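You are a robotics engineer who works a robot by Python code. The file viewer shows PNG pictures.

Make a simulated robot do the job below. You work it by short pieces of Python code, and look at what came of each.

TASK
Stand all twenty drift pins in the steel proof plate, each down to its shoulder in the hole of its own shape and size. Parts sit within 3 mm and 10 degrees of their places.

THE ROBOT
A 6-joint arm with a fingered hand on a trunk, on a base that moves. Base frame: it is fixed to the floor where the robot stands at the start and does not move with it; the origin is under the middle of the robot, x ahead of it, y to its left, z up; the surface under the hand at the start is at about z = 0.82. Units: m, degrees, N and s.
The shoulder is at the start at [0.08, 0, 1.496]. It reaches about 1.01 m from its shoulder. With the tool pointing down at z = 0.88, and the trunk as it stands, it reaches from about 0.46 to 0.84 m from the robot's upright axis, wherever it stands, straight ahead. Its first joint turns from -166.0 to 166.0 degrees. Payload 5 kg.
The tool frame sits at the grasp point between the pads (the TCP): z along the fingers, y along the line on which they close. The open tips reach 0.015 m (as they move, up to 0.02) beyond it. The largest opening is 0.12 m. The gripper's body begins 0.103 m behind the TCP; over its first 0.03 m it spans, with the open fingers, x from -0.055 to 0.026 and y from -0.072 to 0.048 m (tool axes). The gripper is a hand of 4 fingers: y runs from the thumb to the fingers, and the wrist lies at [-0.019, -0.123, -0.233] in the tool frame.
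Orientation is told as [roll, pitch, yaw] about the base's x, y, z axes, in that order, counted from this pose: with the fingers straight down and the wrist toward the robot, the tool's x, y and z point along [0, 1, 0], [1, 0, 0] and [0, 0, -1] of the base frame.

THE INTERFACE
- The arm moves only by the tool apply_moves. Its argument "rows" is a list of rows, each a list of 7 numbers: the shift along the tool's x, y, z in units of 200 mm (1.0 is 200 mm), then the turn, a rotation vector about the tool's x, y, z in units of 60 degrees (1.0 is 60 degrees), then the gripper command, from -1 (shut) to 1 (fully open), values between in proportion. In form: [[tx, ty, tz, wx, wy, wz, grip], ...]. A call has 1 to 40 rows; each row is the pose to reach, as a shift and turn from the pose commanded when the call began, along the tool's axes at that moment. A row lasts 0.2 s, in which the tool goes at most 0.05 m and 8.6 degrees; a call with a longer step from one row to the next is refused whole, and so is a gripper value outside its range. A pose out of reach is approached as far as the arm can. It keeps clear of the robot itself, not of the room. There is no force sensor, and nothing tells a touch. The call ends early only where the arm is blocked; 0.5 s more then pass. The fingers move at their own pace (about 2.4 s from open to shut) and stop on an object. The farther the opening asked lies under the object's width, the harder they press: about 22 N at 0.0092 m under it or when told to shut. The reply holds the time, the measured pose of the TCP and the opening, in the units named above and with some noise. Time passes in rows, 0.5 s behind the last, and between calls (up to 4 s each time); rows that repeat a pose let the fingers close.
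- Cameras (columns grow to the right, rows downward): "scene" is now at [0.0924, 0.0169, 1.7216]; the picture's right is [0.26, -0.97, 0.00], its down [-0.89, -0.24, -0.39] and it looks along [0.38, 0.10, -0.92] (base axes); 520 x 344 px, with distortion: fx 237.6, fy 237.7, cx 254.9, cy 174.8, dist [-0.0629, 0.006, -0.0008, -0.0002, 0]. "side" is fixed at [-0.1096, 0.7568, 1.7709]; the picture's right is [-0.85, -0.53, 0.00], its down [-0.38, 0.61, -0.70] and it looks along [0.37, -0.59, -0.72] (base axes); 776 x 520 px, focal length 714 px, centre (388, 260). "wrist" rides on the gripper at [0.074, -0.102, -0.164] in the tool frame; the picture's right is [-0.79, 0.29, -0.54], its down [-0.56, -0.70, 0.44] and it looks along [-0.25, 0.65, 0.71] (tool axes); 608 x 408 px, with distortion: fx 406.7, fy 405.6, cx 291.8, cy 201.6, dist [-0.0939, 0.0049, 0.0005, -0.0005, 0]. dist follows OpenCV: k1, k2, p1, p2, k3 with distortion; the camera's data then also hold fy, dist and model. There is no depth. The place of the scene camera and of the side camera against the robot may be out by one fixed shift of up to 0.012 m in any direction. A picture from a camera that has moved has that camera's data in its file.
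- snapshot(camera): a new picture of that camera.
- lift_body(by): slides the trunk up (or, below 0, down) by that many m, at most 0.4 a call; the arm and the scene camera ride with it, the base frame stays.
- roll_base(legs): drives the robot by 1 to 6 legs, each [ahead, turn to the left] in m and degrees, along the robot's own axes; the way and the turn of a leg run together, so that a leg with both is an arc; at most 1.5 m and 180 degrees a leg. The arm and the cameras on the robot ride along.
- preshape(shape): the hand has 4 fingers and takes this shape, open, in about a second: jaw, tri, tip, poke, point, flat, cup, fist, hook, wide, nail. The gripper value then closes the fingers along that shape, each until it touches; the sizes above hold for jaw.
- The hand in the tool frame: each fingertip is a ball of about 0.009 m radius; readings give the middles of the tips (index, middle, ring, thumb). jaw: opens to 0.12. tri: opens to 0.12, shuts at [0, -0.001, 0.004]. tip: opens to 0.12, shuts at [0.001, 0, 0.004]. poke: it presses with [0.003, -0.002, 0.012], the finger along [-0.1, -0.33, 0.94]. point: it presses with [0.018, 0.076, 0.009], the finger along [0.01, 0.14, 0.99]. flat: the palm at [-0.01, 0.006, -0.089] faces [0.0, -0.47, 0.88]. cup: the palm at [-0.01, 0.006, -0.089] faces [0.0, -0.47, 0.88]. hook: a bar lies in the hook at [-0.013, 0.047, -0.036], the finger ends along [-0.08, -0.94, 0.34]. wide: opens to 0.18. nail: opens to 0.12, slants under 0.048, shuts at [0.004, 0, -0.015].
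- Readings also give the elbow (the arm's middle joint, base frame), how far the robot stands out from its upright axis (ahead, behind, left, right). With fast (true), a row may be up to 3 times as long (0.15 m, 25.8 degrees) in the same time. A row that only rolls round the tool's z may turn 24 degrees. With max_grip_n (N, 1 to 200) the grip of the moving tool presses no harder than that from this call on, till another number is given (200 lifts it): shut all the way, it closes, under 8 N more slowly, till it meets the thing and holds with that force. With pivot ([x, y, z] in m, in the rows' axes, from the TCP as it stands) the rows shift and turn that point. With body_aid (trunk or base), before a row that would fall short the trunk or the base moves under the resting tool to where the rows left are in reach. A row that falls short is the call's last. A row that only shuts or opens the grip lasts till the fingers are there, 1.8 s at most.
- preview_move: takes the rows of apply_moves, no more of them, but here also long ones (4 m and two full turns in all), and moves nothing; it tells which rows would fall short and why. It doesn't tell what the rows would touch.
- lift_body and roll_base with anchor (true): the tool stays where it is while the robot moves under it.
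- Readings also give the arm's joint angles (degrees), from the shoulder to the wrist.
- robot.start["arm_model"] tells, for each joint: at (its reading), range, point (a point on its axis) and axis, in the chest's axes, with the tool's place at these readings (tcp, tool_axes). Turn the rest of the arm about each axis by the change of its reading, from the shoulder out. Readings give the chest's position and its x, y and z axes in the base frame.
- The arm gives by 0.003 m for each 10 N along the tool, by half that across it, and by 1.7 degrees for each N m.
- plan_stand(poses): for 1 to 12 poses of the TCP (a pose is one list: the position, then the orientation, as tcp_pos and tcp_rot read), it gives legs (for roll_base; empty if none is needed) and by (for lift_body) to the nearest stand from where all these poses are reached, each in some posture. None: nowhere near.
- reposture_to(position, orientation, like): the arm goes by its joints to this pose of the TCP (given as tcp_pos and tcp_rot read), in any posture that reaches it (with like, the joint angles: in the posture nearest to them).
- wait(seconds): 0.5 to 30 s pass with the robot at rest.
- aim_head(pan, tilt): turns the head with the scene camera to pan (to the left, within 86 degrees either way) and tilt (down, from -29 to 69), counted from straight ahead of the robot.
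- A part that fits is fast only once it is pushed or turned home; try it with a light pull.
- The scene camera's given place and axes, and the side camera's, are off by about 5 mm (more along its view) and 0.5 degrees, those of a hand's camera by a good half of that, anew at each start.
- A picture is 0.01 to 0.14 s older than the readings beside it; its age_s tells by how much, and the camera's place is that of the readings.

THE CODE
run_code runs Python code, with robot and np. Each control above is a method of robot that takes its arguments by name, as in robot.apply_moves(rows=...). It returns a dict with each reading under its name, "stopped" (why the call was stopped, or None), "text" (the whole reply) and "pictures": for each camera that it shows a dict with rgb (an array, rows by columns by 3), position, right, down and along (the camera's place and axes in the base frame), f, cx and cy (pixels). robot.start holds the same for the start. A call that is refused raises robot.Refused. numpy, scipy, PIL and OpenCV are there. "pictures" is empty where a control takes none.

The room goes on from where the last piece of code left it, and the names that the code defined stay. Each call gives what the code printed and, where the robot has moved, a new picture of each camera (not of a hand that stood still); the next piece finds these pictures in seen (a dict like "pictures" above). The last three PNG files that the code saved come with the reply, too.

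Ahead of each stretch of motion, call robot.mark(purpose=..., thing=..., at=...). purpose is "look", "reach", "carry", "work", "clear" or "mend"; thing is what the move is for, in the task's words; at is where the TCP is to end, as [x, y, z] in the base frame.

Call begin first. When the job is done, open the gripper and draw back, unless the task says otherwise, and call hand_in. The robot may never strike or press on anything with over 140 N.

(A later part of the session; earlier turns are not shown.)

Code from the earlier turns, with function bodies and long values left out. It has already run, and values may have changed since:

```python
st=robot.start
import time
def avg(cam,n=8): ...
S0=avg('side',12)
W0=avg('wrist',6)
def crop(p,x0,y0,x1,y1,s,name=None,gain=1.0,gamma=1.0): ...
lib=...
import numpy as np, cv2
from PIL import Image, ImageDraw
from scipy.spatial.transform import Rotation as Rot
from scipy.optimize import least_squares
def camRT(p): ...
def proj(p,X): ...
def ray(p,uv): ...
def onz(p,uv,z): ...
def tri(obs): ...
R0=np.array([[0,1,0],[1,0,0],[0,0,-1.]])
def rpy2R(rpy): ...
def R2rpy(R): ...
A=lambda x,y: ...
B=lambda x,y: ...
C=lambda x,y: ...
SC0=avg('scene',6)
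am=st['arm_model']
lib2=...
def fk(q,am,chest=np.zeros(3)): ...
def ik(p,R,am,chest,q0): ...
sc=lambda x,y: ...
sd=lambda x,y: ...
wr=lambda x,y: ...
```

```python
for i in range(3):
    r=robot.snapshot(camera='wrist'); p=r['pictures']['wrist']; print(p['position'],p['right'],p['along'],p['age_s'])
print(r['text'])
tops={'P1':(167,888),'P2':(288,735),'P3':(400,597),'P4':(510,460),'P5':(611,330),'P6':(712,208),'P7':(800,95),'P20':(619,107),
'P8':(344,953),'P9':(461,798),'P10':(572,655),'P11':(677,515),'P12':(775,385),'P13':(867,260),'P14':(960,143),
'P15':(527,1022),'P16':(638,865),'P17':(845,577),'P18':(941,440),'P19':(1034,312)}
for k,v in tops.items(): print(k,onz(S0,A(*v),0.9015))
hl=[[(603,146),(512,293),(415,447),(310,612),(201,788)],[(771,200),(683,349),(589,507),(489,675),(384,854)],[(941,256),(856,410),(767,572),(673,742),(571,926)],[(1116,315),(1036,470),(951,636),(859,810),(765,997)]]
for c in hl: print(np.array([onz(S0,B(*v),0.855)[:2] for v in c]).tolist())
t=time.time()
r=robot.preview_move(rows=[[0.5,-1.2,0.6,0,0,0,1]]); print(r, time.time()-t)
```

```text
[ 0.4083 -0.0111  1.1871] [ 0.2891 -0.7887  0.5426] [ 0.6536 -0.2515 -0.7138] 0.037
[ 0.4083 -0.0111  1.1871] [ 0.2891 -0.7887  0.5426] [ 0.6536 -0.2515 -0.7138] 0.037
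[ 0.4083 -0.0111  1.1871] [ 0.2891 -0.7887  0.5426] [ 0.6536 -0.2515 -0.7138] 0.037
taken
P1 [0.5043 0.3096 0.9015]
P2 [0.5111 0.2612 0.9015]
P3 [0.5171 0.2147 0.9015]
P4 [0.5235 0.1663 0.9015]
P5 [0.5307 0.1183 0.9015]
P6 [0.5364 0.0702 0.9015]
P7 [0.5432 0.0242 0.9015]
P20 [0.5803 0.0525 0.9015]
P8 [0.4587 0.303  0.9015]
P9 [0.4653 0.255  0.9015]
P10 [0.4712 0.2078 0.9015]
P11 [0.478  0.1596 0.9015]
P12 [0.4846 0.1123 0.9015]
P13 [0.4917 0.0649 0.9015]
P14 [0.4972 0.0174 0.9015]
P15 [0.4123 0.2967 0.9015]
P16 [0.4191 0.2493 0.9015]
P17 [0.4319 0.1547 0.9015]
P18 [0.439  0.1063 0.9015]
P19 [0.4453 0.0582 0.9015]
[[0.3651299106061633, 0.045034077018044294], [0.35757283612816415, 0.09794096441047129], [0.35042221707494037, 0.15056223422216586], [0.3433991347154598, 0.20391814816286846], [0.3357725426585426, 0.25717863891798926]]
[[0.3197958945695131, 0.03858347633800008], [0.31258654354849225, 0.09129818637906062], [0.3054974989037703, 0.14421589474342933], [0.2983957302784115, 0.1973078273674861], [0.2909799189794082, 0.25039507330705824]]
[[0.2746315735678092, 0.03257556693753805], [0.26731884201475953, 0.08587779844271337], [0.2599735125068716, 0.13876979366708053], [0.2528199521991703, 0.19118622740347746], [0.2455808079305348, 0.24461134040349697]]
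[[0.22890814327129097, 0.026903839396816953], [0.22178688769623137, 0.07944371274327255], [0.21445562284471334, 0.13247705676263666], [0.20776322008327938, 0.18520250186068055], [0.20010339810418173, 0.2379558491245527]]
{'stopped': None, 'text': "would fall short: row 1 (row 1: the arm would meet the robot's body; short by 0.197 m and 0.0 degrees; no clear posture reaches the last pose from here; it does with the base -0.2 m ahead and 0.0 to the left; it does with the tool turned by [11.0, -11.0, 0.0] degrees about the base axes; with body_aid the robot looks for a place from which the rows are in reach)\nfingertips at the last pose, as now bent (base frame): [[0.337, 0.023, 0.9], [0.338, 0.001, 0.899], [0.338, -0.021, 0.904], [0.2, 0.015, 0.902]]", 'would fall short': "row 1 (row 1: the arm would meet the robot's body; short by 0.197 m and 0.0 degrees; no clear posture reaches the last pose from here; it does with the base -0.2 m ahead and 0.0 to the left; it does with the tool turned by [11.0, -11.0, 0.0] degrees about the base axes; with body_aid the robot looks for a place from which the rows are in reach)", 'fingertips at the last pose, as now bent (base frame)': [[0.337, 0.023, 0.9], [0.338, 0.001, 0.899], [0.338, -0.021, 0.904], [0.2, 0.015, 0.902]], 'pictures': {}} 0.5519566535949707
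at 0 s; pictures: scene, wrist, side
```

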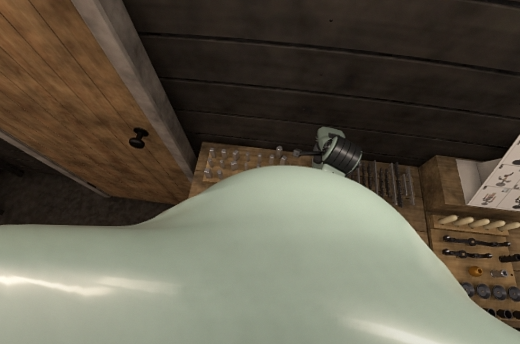

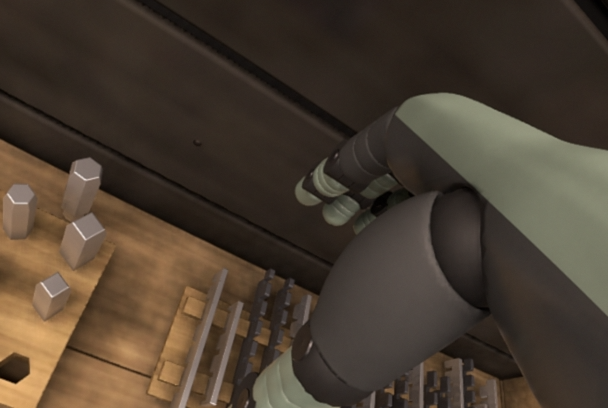

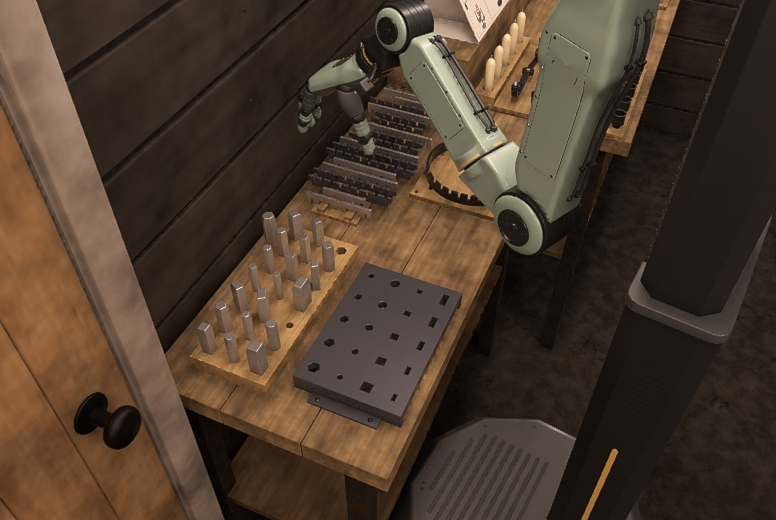

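```python
import re
def mkrow(pc,Rc,p,R,g):
    return list(Rc.T@(np.array(p)-pc)/0.2)+list(Rot.from_matrix(Rc.T@R).as_rotvec(degrees=True)/60)+[float(g)]
pc=np.array([0.5093,-0.0845,1.0242]); Rc=rpy2R([0,0,0])
def test(back,low,pts,yaws):
    out={}
    for p in pts:
        s=''
        for y in yaws:
            rows=[mkrow(pc,Rc,np.array(p)+[back,0,low],rpy2R([0,0,y]),1)]
            r=robot.preview_move(rows=rows)
            tx=r['text']
            s+= ('.' if 'row 1' not in tx else ('B' if 'body' in tx.split(';')[0] else 'x'))
        out[tuple(p)]=s
    return out
pts=[[0.229,0.027,0.9],[0.2,0.238,0.9],[0.275,0.03,0.9],[0.365,0.045,0.9],[0.504,0.31,0.89],[0.504,0.31,0.98],[0.543,0.024,0.89]]
yaws=[-60,-30,0,30,60,90,110]
t=time.time()
for back,low in [(0.18,0.05),(0.22,0.08),(0.26,0.12)]:
    print(back,low,test(back,low,pts,yaws),time.time()-t)
```

```text
0.18 0.05 {(0.229, 0.027, 0.9): '.BBB.xx', (0.2, 0.238, 0.9): 'x.BB...', (0.275, 0.03, 0.9): '......x', (0.365, 0.045, 0.9): '......x', (0.504, 0.31, 0.89): '......x', (0.504, 0.31, 0.98): '.......', (0.543, 0.024, 0.89): '......x'} 11.83039116859436
0.22 0.08 {(0.229, 0.027, 0.9): '.....xx', (0.2, 0.238, 0.9): 'x......', (0.275, 0.03, 0.9): '.....xx', (0.365, 0.045, 0.9): '......x', (0.504, 0.31, 0.89): 'x.....x', (0.504, 0.31, 0.98): '......x', (0.543, 0.024, 0.89): '.....xx'} 23.992377042770386
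0.26 0.12 {(0.229, 0.027, 0.9): '.....xx', (0.2, 0.238, 0.9): 'x.....x', (0.275, 0.03, 0.9): '.....xx', (0.365, 0.045, 0.9): '......x', (0.504, 0.31, 0.89): 'x....xx', (0.504, 0.31, 0.98): '......x', (0.543, 0.024, 0.89): '.....xx'} 37.29788374900818
at 0 s; pictures: scene, wrist, side
```

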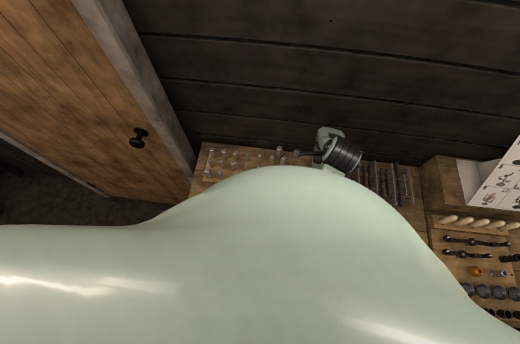

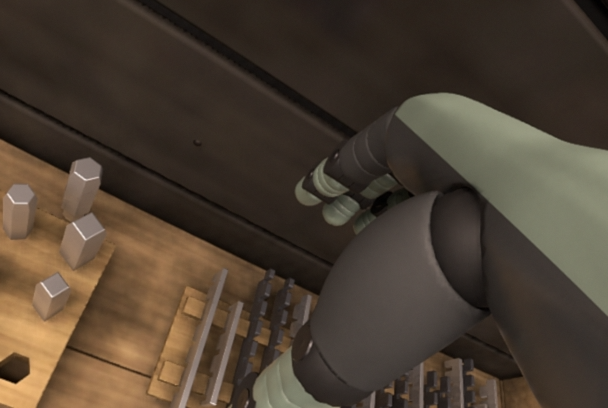

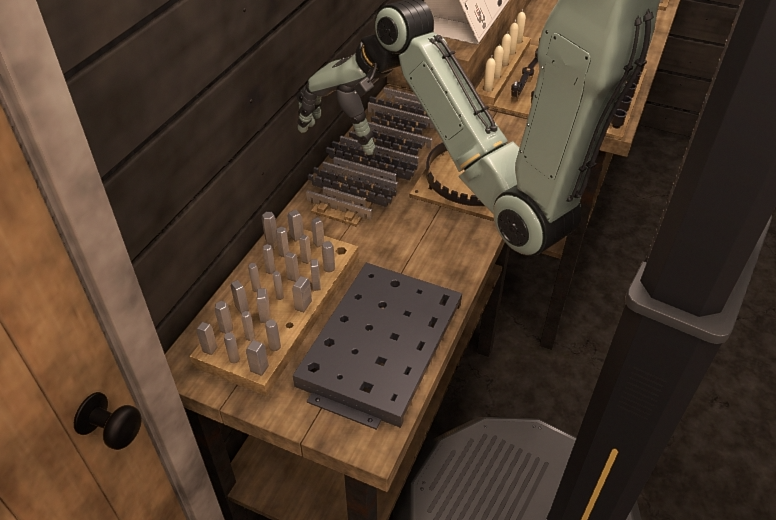

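```python
LOG=[]
def brief(r):
    print({k:r[k] for k in ('stopped','time','tcp_pos','tcp_rot','finger_gap','fingertips','joint angles','robot x, y, heading','chest position') if k in r})
robot.mark(purpose='reach',thing='drift pins in the rack (take a stand that reaches rack and proof plate)',at=[0.29,-0.084,1.023])
r=robot.roll_base(legs=[[-0.22,0]]); brief(r); LOG.append(r)
if not r['stopped']:
    r=robot.lift_body(by=-0.08,anchor=True); brief(r); LOG.append(r)
    r=robot.preshape(shape='tip'); brief(r); LOG.append(r)
print(r['text'])
```

```text
{'stopped': None, 'time': 2.2, 'tcp_pos': [0.2853, -0.0845, 1.0233], 'tcp_rot': [0.0, 0.0, 0.0], 'finger_gap': 0.12, 'fingertips': [[0.0086, 0.069, 0.0037], [-0.0143, 0.0683, 0.0048], [-0.0359, 0.0691, 0.0001], [-0.0002, -0.0688, 0.0016]], 'joint angles': [18.8, -1.8, 0.0, 127.9, 11.2, -90.6, -15.1], 'robot x, y, heading': [-0.227, -0.0023, -0.0], 'chest position': [-0.2242, -0.0006, 1.4962]}
{'stopped': None, 'time': 4.2, 'tcp_pos': [0.2861, -0.0837, 1.0248], 'tcp_rot': [0.0, 0.0, 0.0], 'finger_gap': 0.12, 'fingertips': [[0.0086, 0.069, 0.0037], [-0.0143, 0.0683, 0.0048], [-0.0359, 0.0691, 0.0001], [-0.0002, -0.0688, 0.0016]], 'joint angles': [18.8, 5.8, 0.0, 135.2, 11.6, -105.2, -12.1], 'robot x, y, heading': [-0.2269, -0.0023, -0.0], 'chest position': [-0.2225, 0.0006, 1.4169]}
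{'stopped': None, 'time': 5.0, 'tcp_pos': [0.286, -0.0837, 1.0246], 'tcp_rot': [0.0, 0.0, -0.1], 'finger_gap': 0.1128, 'fingertips': [[0.0, 0.0679, 0.0031], [-0.0115, -0.0045, -0.0544], [-0.0332, -0.0086, -0.0598], [0.0006, -0.07, 0.0017]], 'joint angles': [18.8, 5.8, 0.0, 135.2, 11.5, -105.2, -12.1], 'robot x, y, heading': [-0.2269, -0.0023, -0.0], 'chest position': [-0.2225, 0.0006, 1.4168]}
time: 5.0
tcp_pos: [0.286, -0.0837, 1.0246]
tcp_rot: [0.0, 0.0, -0.1]
finger_gap: 0.1128
shape: tip
fingertips: [[0.0, 0.0679, 0.0031], [-0.0115, -0.0045, -0.0544], [-0.0332, -0.0086, -0.0598], [0.0006, -0.07, 0.0017]]
joint angles: [18.8, 5.8, 0.0, 135.2, 11.5, -105.2, -12.1]
elbow: [-0.0661, -0.0251, 1.0203]
trunk travel left (down, up): [-0.695, 0.145]
robot x, y, heading: [-0.2269, -0.0023, -0.0]
stands out: [0.588, 0.296, 0.338, 0.338]
chest position: [-0.2225, 0.0006, 1.4168]
chest axes: [[1.0, 0.0014, 0.0], [-0.0014, 1.0, 0.0], [0.0, 0.0, 1.0]]
head pan, tilt: [15.2, 66.8]
at 5 s; pictures: scene, wrist, side
```

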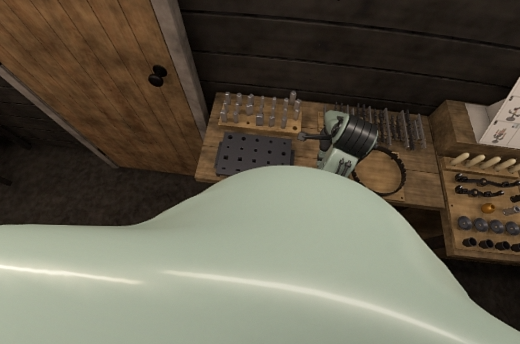

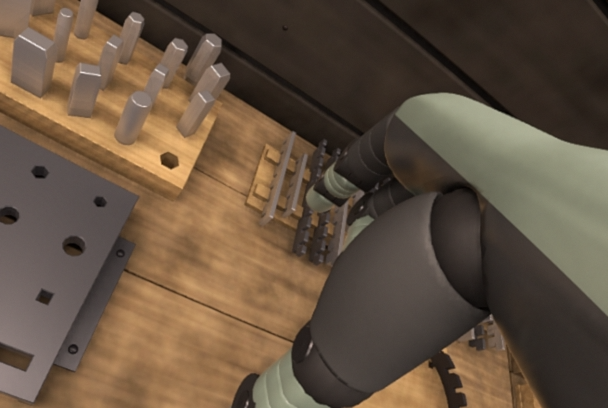

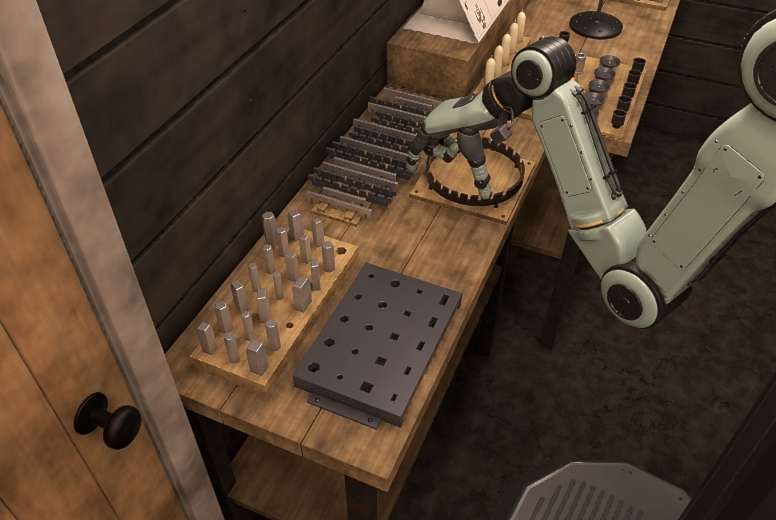

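```python
import pickle
VIEWS=[]
def grab(r,tag,nw=5,ns=2,nsc=0):
    v={'tag':tag,'read':{k:x for k,x in r.items() if k not in('pictures','text')}}
    v['wrist']=avg('wrist',nw)
    if ns: v['side']=avg('side',ns)
    if nsc: v['scene']=avg('scene',nsc)
    VIEWS.append(v); return v
VIEWS.append({'tag':'start','read':{k:x for k,x in st.items() if k not in('pictures','text')},'wrist':W0,'side':S0,'scene':SC0})
v=grab(r,'stand',6,6,6)
for v in VIEWS:
    Rt=rpy2R(v['read']['tcp_rot']); R,t=camRT(v['wrist'])
    print(Rt.T@(t-v['read']['tcp_pos'])); print(R@Rt)
crop(v['wrist'],0,0,250,408,4,'a.png',1.3)
crop(v['wrist'],0,150,130,320,8,'b.png',1.8)
crop(v['scene'],200,80,320,190,9,'c.png',1.5)
```

```text
[ 0.0731 -0.1013 -0.1641]
[[-0.7882  0.2905 -0.5426]
 [-0.5622 -0.6985  0.4427]
 [-0.2504  0.654   0.7138]]
[ 0.0714 -0.1008 -0.163 ]
[[-0.7882  0.292  -0.5418]
 [-0.5627 -0.6985  0.4421]
 [-0.2494  0.6533  0.7148]]
at 10 s; pictures: a.png, b.png, c.png
```

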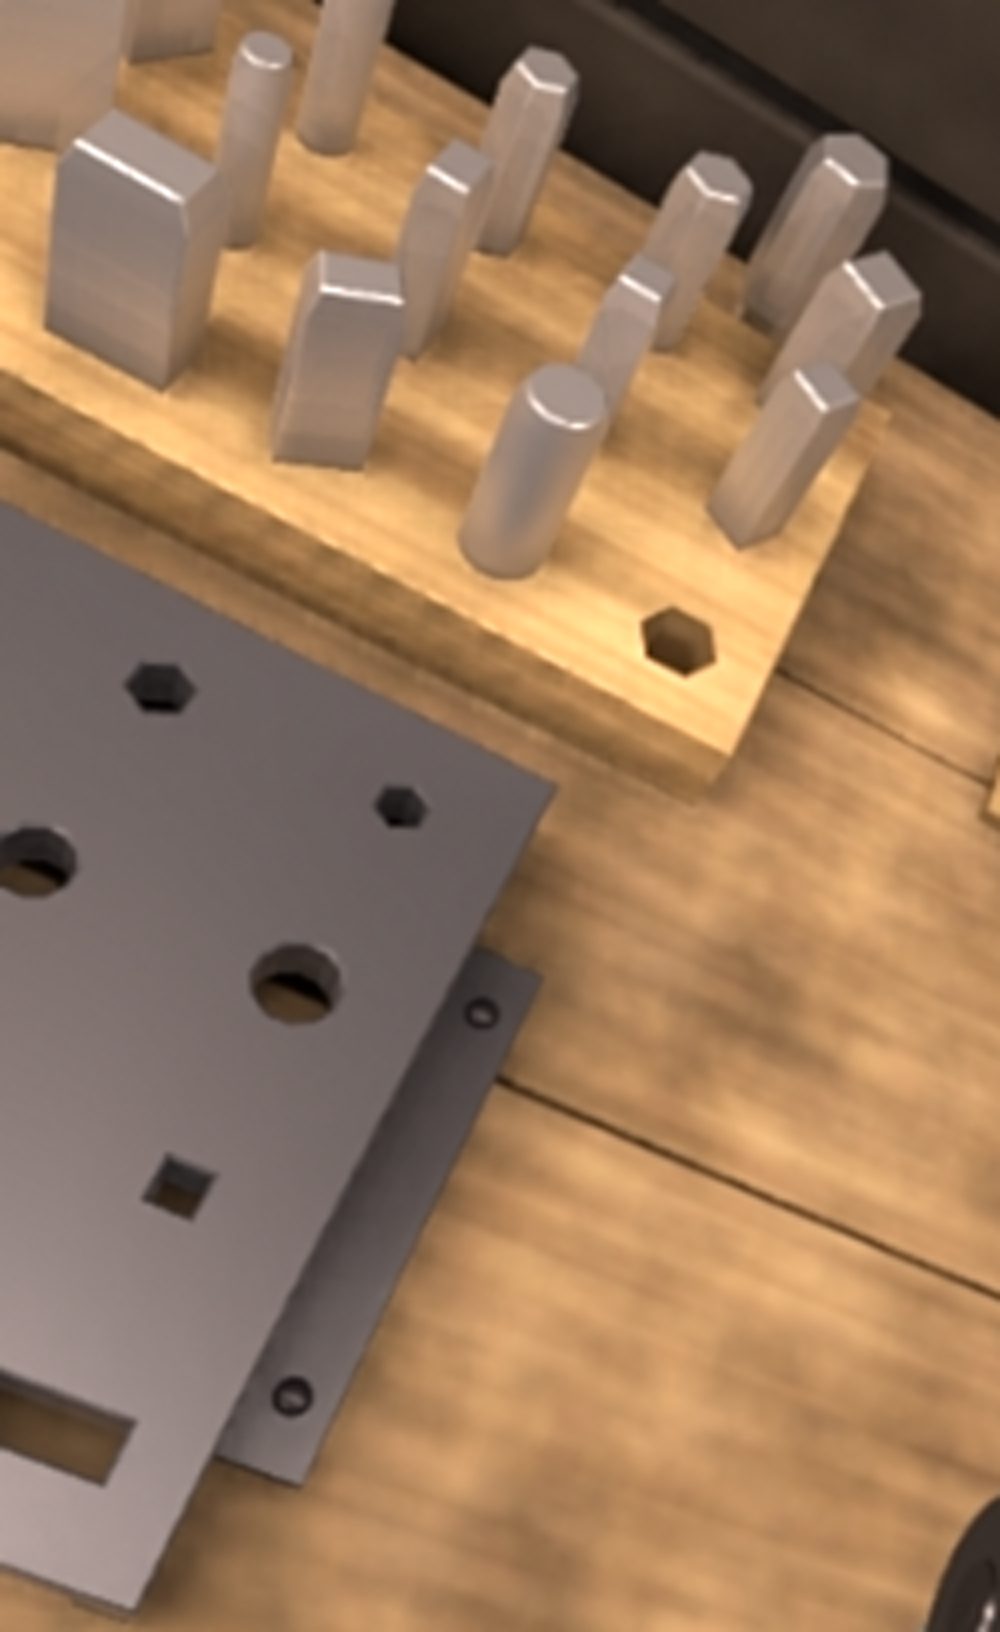

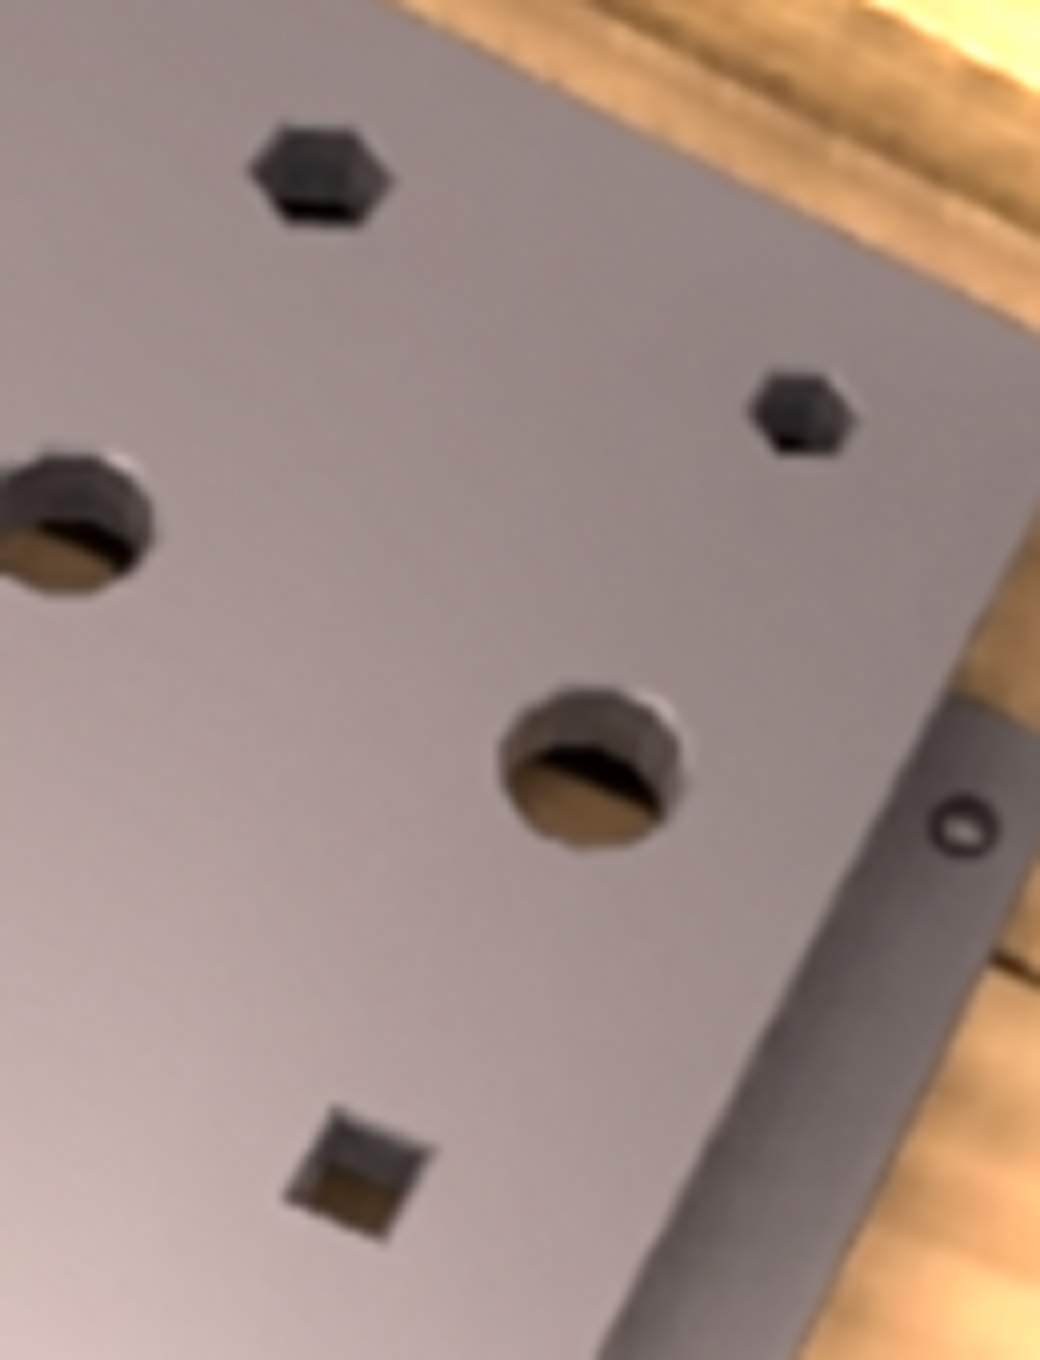

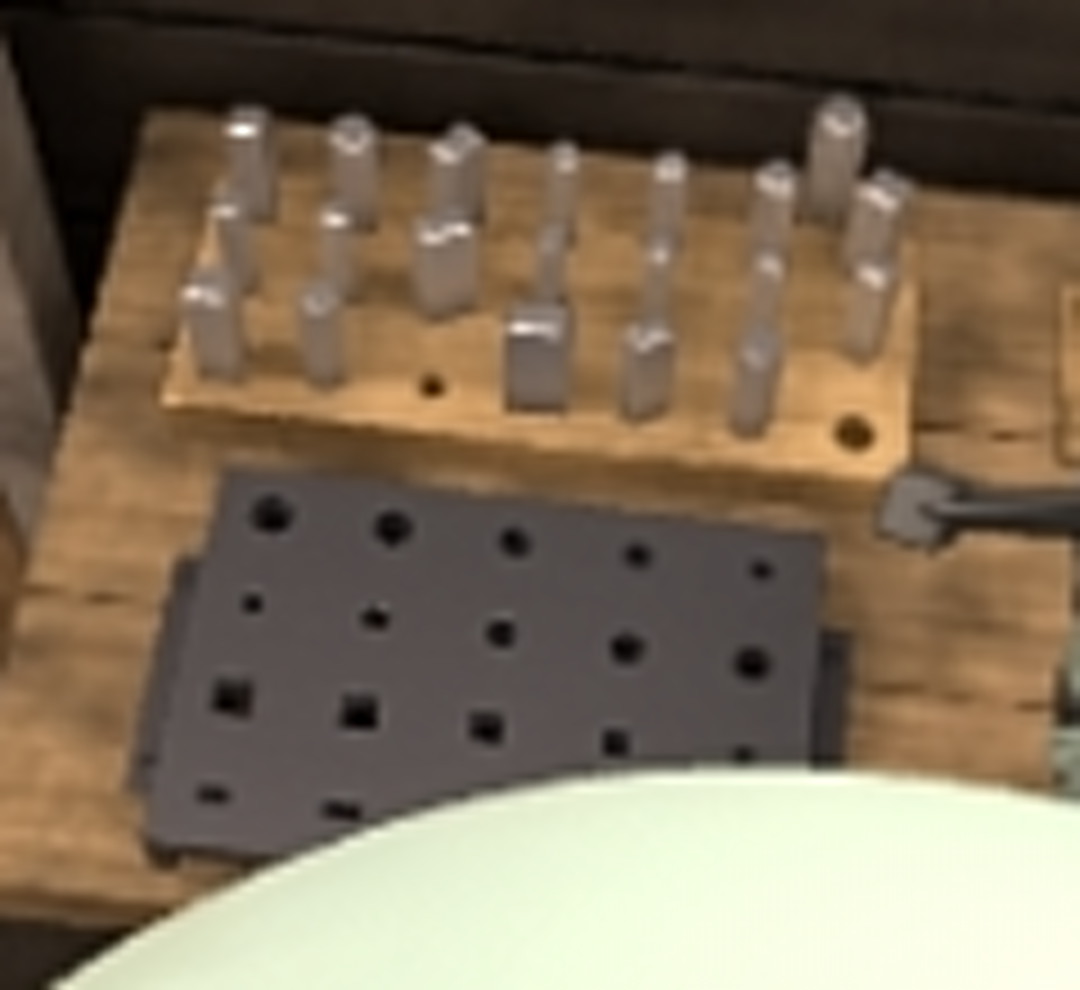

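```python
MT=np.array([0.0735,-0.1017,-0.164]); MR=camRT(W0)[0]@rpy2R([0,0,-0.05])
def wcam(p,R):
    q={k:W0[k] for k in('f','fy','cx','cy','dist')}; Rw=MR@R.T
    q.update(position=np.array(p)+R@MT,right=Rw[0],down=Rw[1],along=Rw[2]); return q
H0=np.array([[onz(S0,B(*v),0.855) for v in c] for c in hl]); 
P0={k:onz(S0,A(*v),0.9015) for k,v in tops.items()}
wps=[([0.288,0.06,1.01],10),([0.315,0.17,0.99],28),([0.375,0.235,0.965],46),([0.419,0.249,0.93],53)]
ims=[]
for p,y in wps:
    c=wcam(p,rpy2R([0,0,y])); im=v['wrist']['rgb'].astype(np.uint8).copy()//2
    for u in proj(c,H0.reshape(-1,3)): cv2.circle(im,tuple(int(a) for a in u),5,(0,255,0),1)
    for k,X in P0.items():
        u=proj(c,np.array([X,X-[0,0,.056]])).astype(int); cv2.line(im,tuple(map(int,u[0])),tuple(map(int,u[1])),(255,255,0),2); cv2.putText(im,k[1:],tuple(map(int,u[0])),0,.4,(255,255,255))
    ims.append(im)
Image.fromarray(np.vstack([np.hstack(ims[:2]),np.hstack(ims[2:])])).save('a.png')
```

```text
at 10 s; pictures: a.png
```

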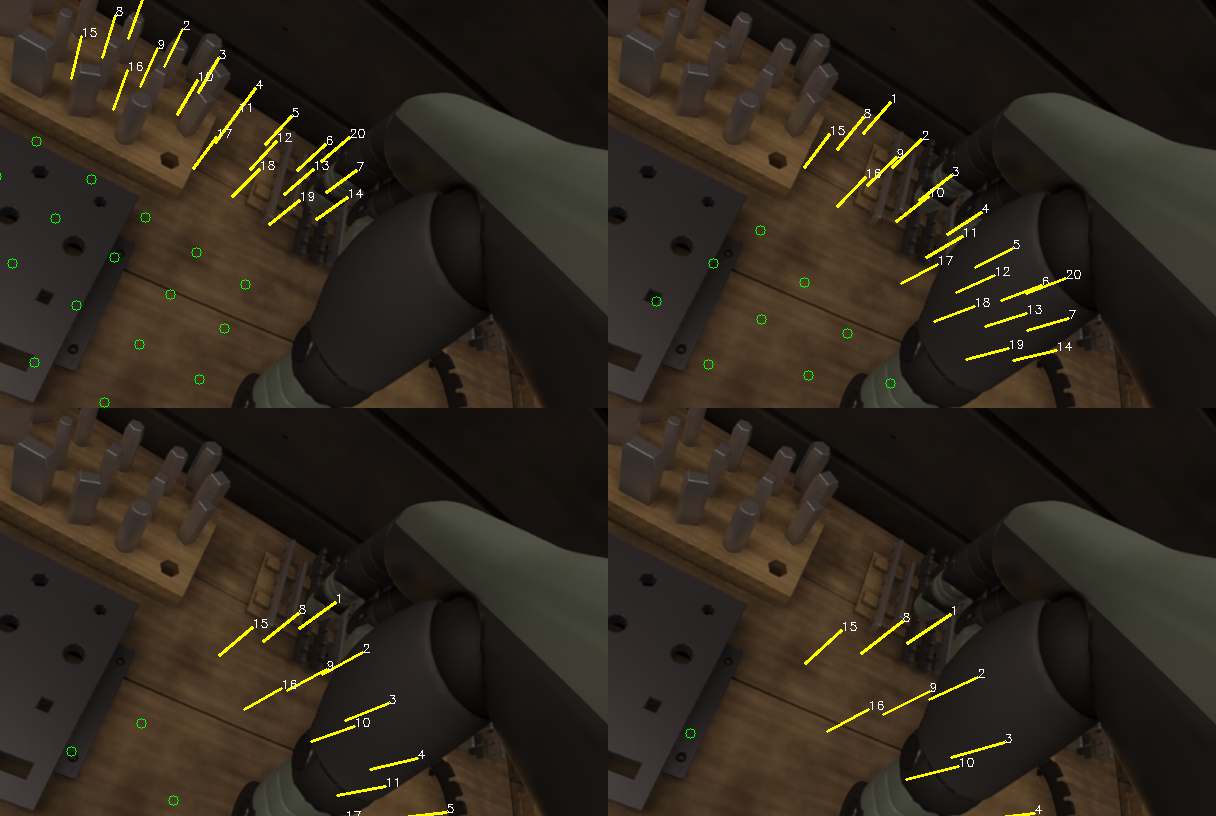

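```python
lib3=r'''
from scipy.interpolate import CubicSpline, PchipInterpolator
from scipy.spatial.transform import Slerp
def g_of(gap): return float(np.clip(gap/0.06-1,-1,1))
def path(way,vmax=0.04,wmax=7.5,ease=True,nmin=1,start=None):
    # way: list of (pos,R,grip); smooth path from CMD through them
    s0=start or (CMD['p'],CMD['R'],CMD['g'])
    W=[s0]+list(way); P=np.array([w[0] for w in W],float)
    rv=np.array([Rot.from_matrix(w[1]@s0[1].T).as_rotvec(degrees=True) for w in W]); G=np.array([w[2] for w in W],float)
    d=np.maximum(np.linalg.norm(np.diff(P,axis=0),axis=1)/vmax,np.linalg.norm(np.diff(rv,axis=0),axis=1)/wmax); d=np.maximum(d,1e-3)
    s=np.r_[0,np.cumsum(d)]; f=PchipInterpolator(s,np.c_[P,rv,G])
    n=max(nmin,int(np.ceil(s[-1])))
    while True:
        u=np.arange(n+1)/n
        if ease and n>2:
            a=min(0.5,2.0/n); vv=np.minimum(1,np.minimum((u[1:]-.5/n)/a,(1-u[1:]+.5/n)/a)); u=np.r_[0,np.cumsum(vv)]/vv.sum()
        X=f(u*s[-1])
        if np.linalg.norm(np.diff(X[:,:3],axis=0),axis=1).max()<=vmax*1.1 and np.linalg.norm(np.diff(X[:,3:6],axis=0),axis=1).max()<=min(wmax*1.1,8.4): break
        n+=1
    return [(x[:3],Rot.from_rotvec(x[3:6],degrees=True).as_matrix()@s0[1],float(np.clip(x[6],-1,1))) for x in X[1:]]
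def rows_of(poses): return [mkrow(CMD['p'],CMD['R'],*q) for q in poses]
def run(poses,quiet=False,**kw):
    r=robot.apply_moves(rows=rows_of(poses),**kw)
    CMD.update(p=np.array(poses[-1][0]),R=poses[-1][1],g=poses[-1][2]); 
    LOG.append({k:x for k,x in r.items() if k!='pictures'}|{'cmd':dict(CMD)})
    if r['stopped']: print('STOPPED',r['stopped'],r['text'])
    if not quiet: print('t',r['time'],'cmd',CMD['p'],R2rpy(CMD['R']).round(1),'meas',r['tcp_pos'],r['tcp_rot'],'gap',r['finger_gap'],r['fingertips'][0],r['fingertips'][3],'chest z',r['chest position'][2])
    return r
def Y(y): return rpy2R([0,0,y])
'''
open('lib3.py','w').write(lib3); exec(lib3)
CMD={'p':np.array([0.2858,-0.0840,1.0245]),'R':Y(0),'g':1.0}
robot.mark(purpose='reach',thing='round drift pin in the front row of the rack',at=[0.419,0.249,0.892])
for (p,y),g in zip(wps[:3],(0.6,0.05,-0.3)):
    r=run(path([(np.array(p),Y(y),g)]))
    if r['stopped']: break
    v=grab(r,'in',5,2,2)
    Rt=rpy2R(v['read']['tcp_rot']); R,t=camRT(v['wrist']); print(Rt.T@(t-v['read']['tcp_pos']),r['pictures']['wrist']['position']-t, list(r['pictures']))
for v,n in zip(VIEWS[-3:],'abc'): crop(v['wrist'],0,0,608,408,2.5,n+'.png',1.3)
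```

```text
t 12.1 cmd [0.288 0.06  1.01 ] [ 0.  0. 10.] meas [0.2864, 0.0601, 1.0073] [-0.1, 0.0, 9.9] gap 0.0962 [0.0002, 0.0554, 0.0052] [0.0009, -0.0567, 0.0041] chest z 1.4168
Traceback (most recent call last):
  File "code11", line 39, in <module>
    Rt=rpy2R(v['read']['tcp_rot']); R,t=camRT(v['wrist']); print(Rt.T@(t-v['read']['tcp_pos']),r['pictures']['wrist']['position']-t, list(r['pictures']))
                                                                                               ~~~~~~~~~~~~~^^^^^^^^^
KeyError: 'wrist'
at 12 s; pictures: scene, wrist, side
```

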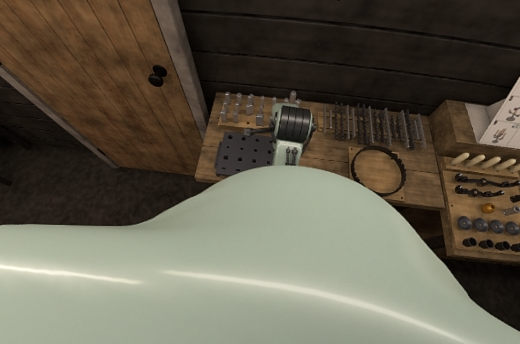

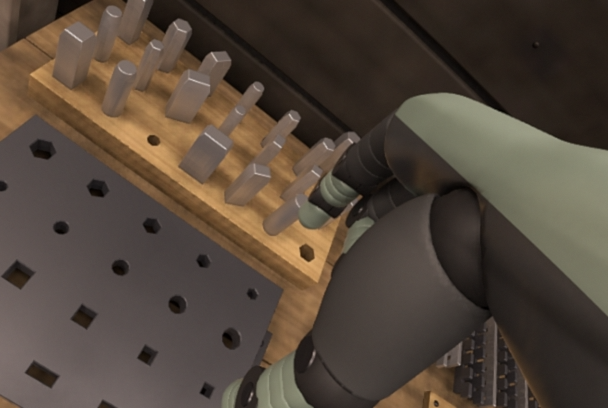

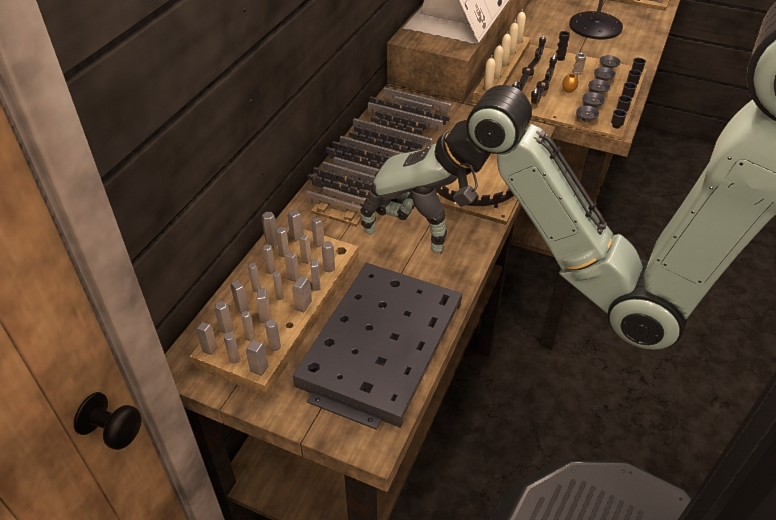

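```python
def off(v):
    Rt=rpy2R(v['read']['tcp_rot']); R,t=camRT(v['wrist']); return Rt.T@(t-v['read']['tcp_pos'])
print(off(VIEWS[-1]), seen['wrist']['position']-VIEWS[-1]['wrist']['position'])
for (p,y),g in zip(wps[1:3],(0.05,-0.3)):
    r=run(path([(np.array(p),Y(y),g)]))
    if r['stopped']: break
    v=grab(r,'in',5,2,2); print(off(v))
for v,n in zip(VIEWS[-3:],'abc'): crop(v['wrist'],0,0,608,408,2.5,n+'.png',1.3)
```

```text
[ 0.0728 -0.1025 -0.1632] [0. 0. 0.]
t 13.4 cmd [0.315 0.17  0.99 ] [ 0.  0. 28.] meas [0.3137, 0.1728, 0.9895] [0.0, 0.0, 28.2] gap 0.0686 [-0.0001, 0.0418, 0.0054] [-0.0005, -0.0437, 0.0035] chest z 1.4168
[ 0.072  -0.1027 -0.1645]
t 14.7 cmd [0.375 0.235 0.965] [ 0.  0. 46.] meas [0.3751, 0.2366, 0.965] [0.1, -0.1, 46.2] gap 0.0408 [0.0015, 0.0272, 0.0055] [-0.0006, -0.028, 0.0031] chest z 1.4168
[ 0.0738 -0.1025 -0.1641]
at 15 s; pictures: scene, wrist, side, a.png, b.png, c.png
```

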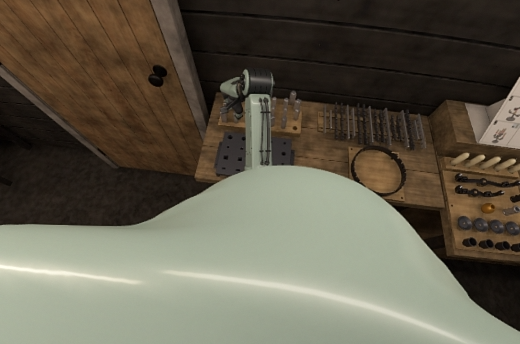

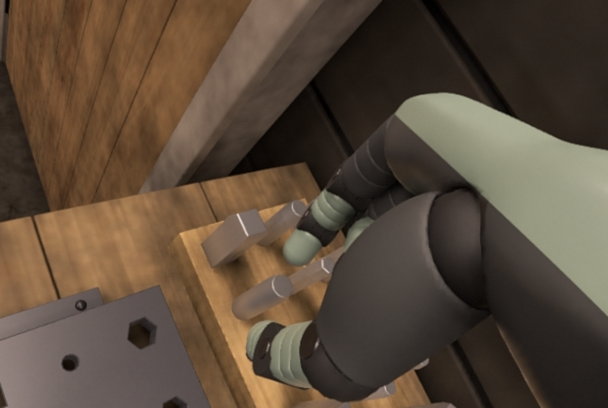

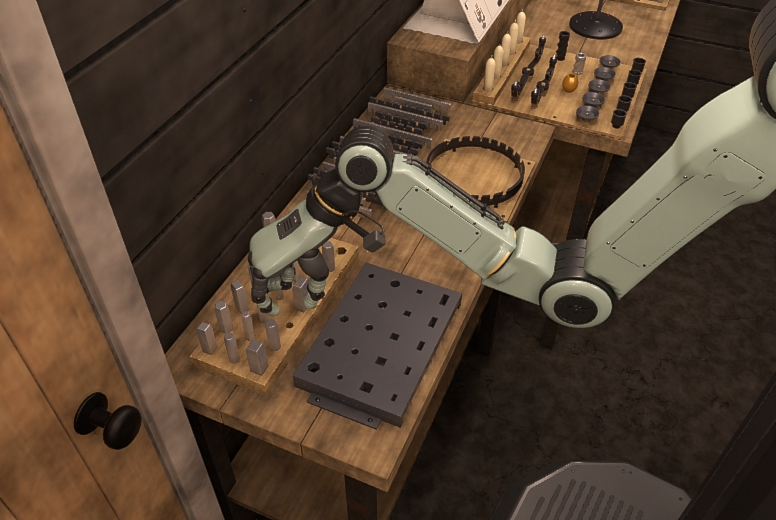

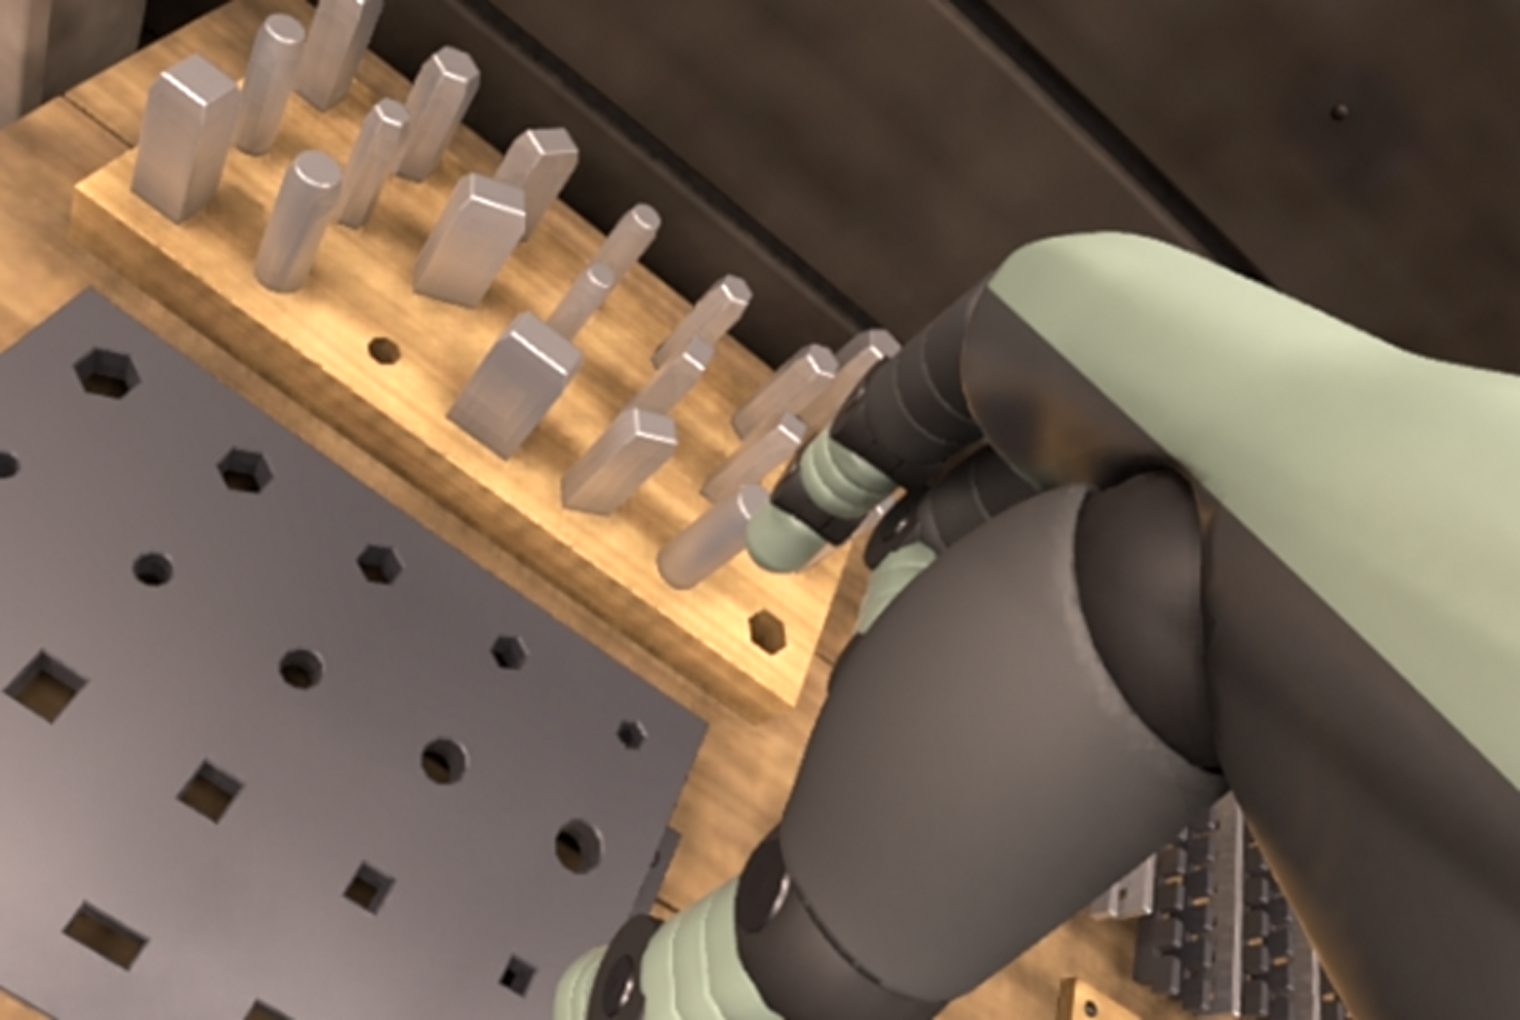

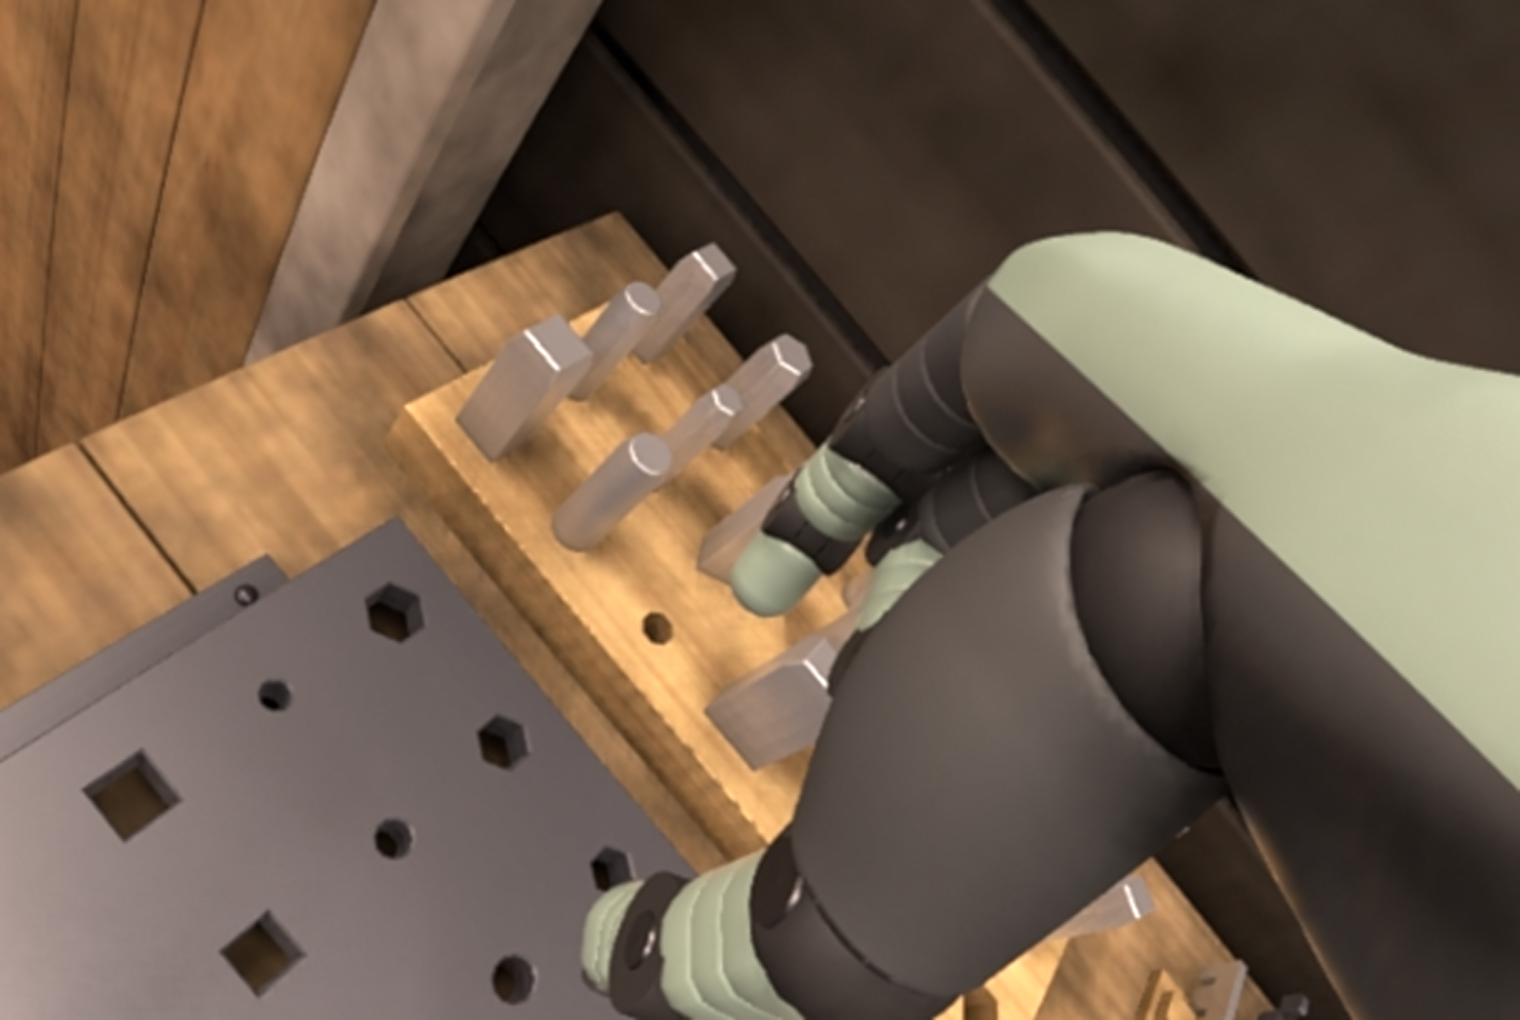

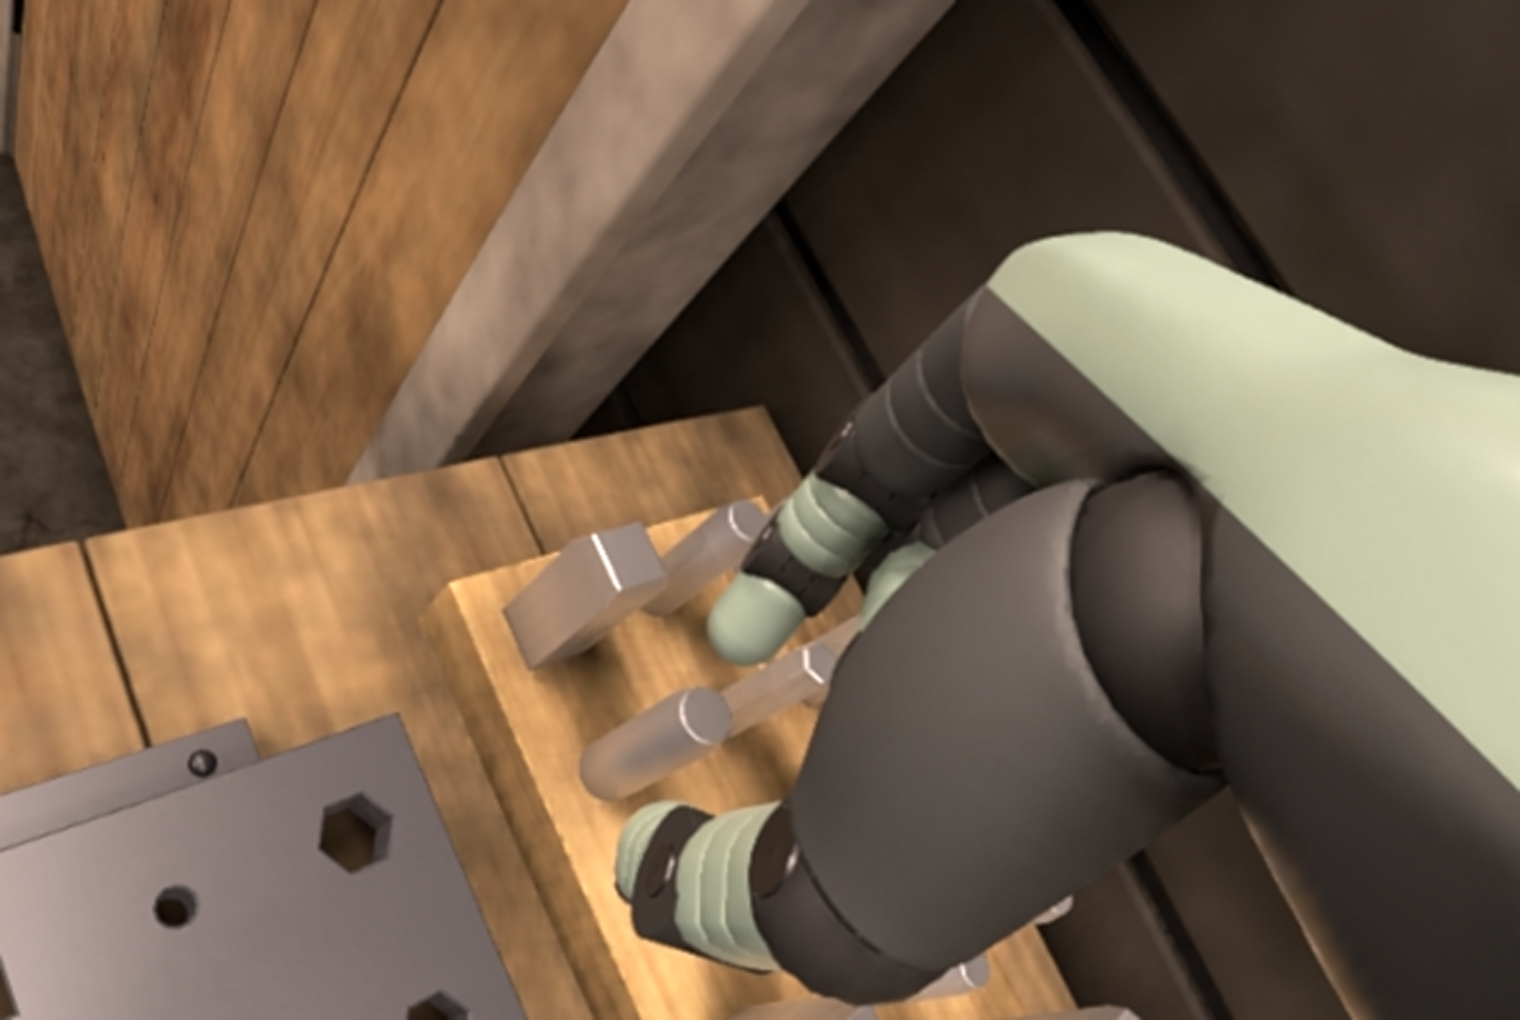

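```python
pickle.dump(VIEWS,open('views.pkl','wb'))
crop(VIEWS[4]['wrist'],190,190,350,330,8,'a.png',1.4)
crop(VIEWS[2]['wrist'],40,0,290,215,6,'b.png',1.4)
a=crop(VIEWS[4]['wrist'],45,300,175,385,10,None,1.8); b=crop(VIEWS[3]['wrist'],25,260,155,345,10,None,1.8)
Image.fromarray(np.vstack([a,b])).save('c.png')
import os; print(os.cpu_count())
```

```text
2
at 15 s; pictures: a.png, b.png, c.png
```

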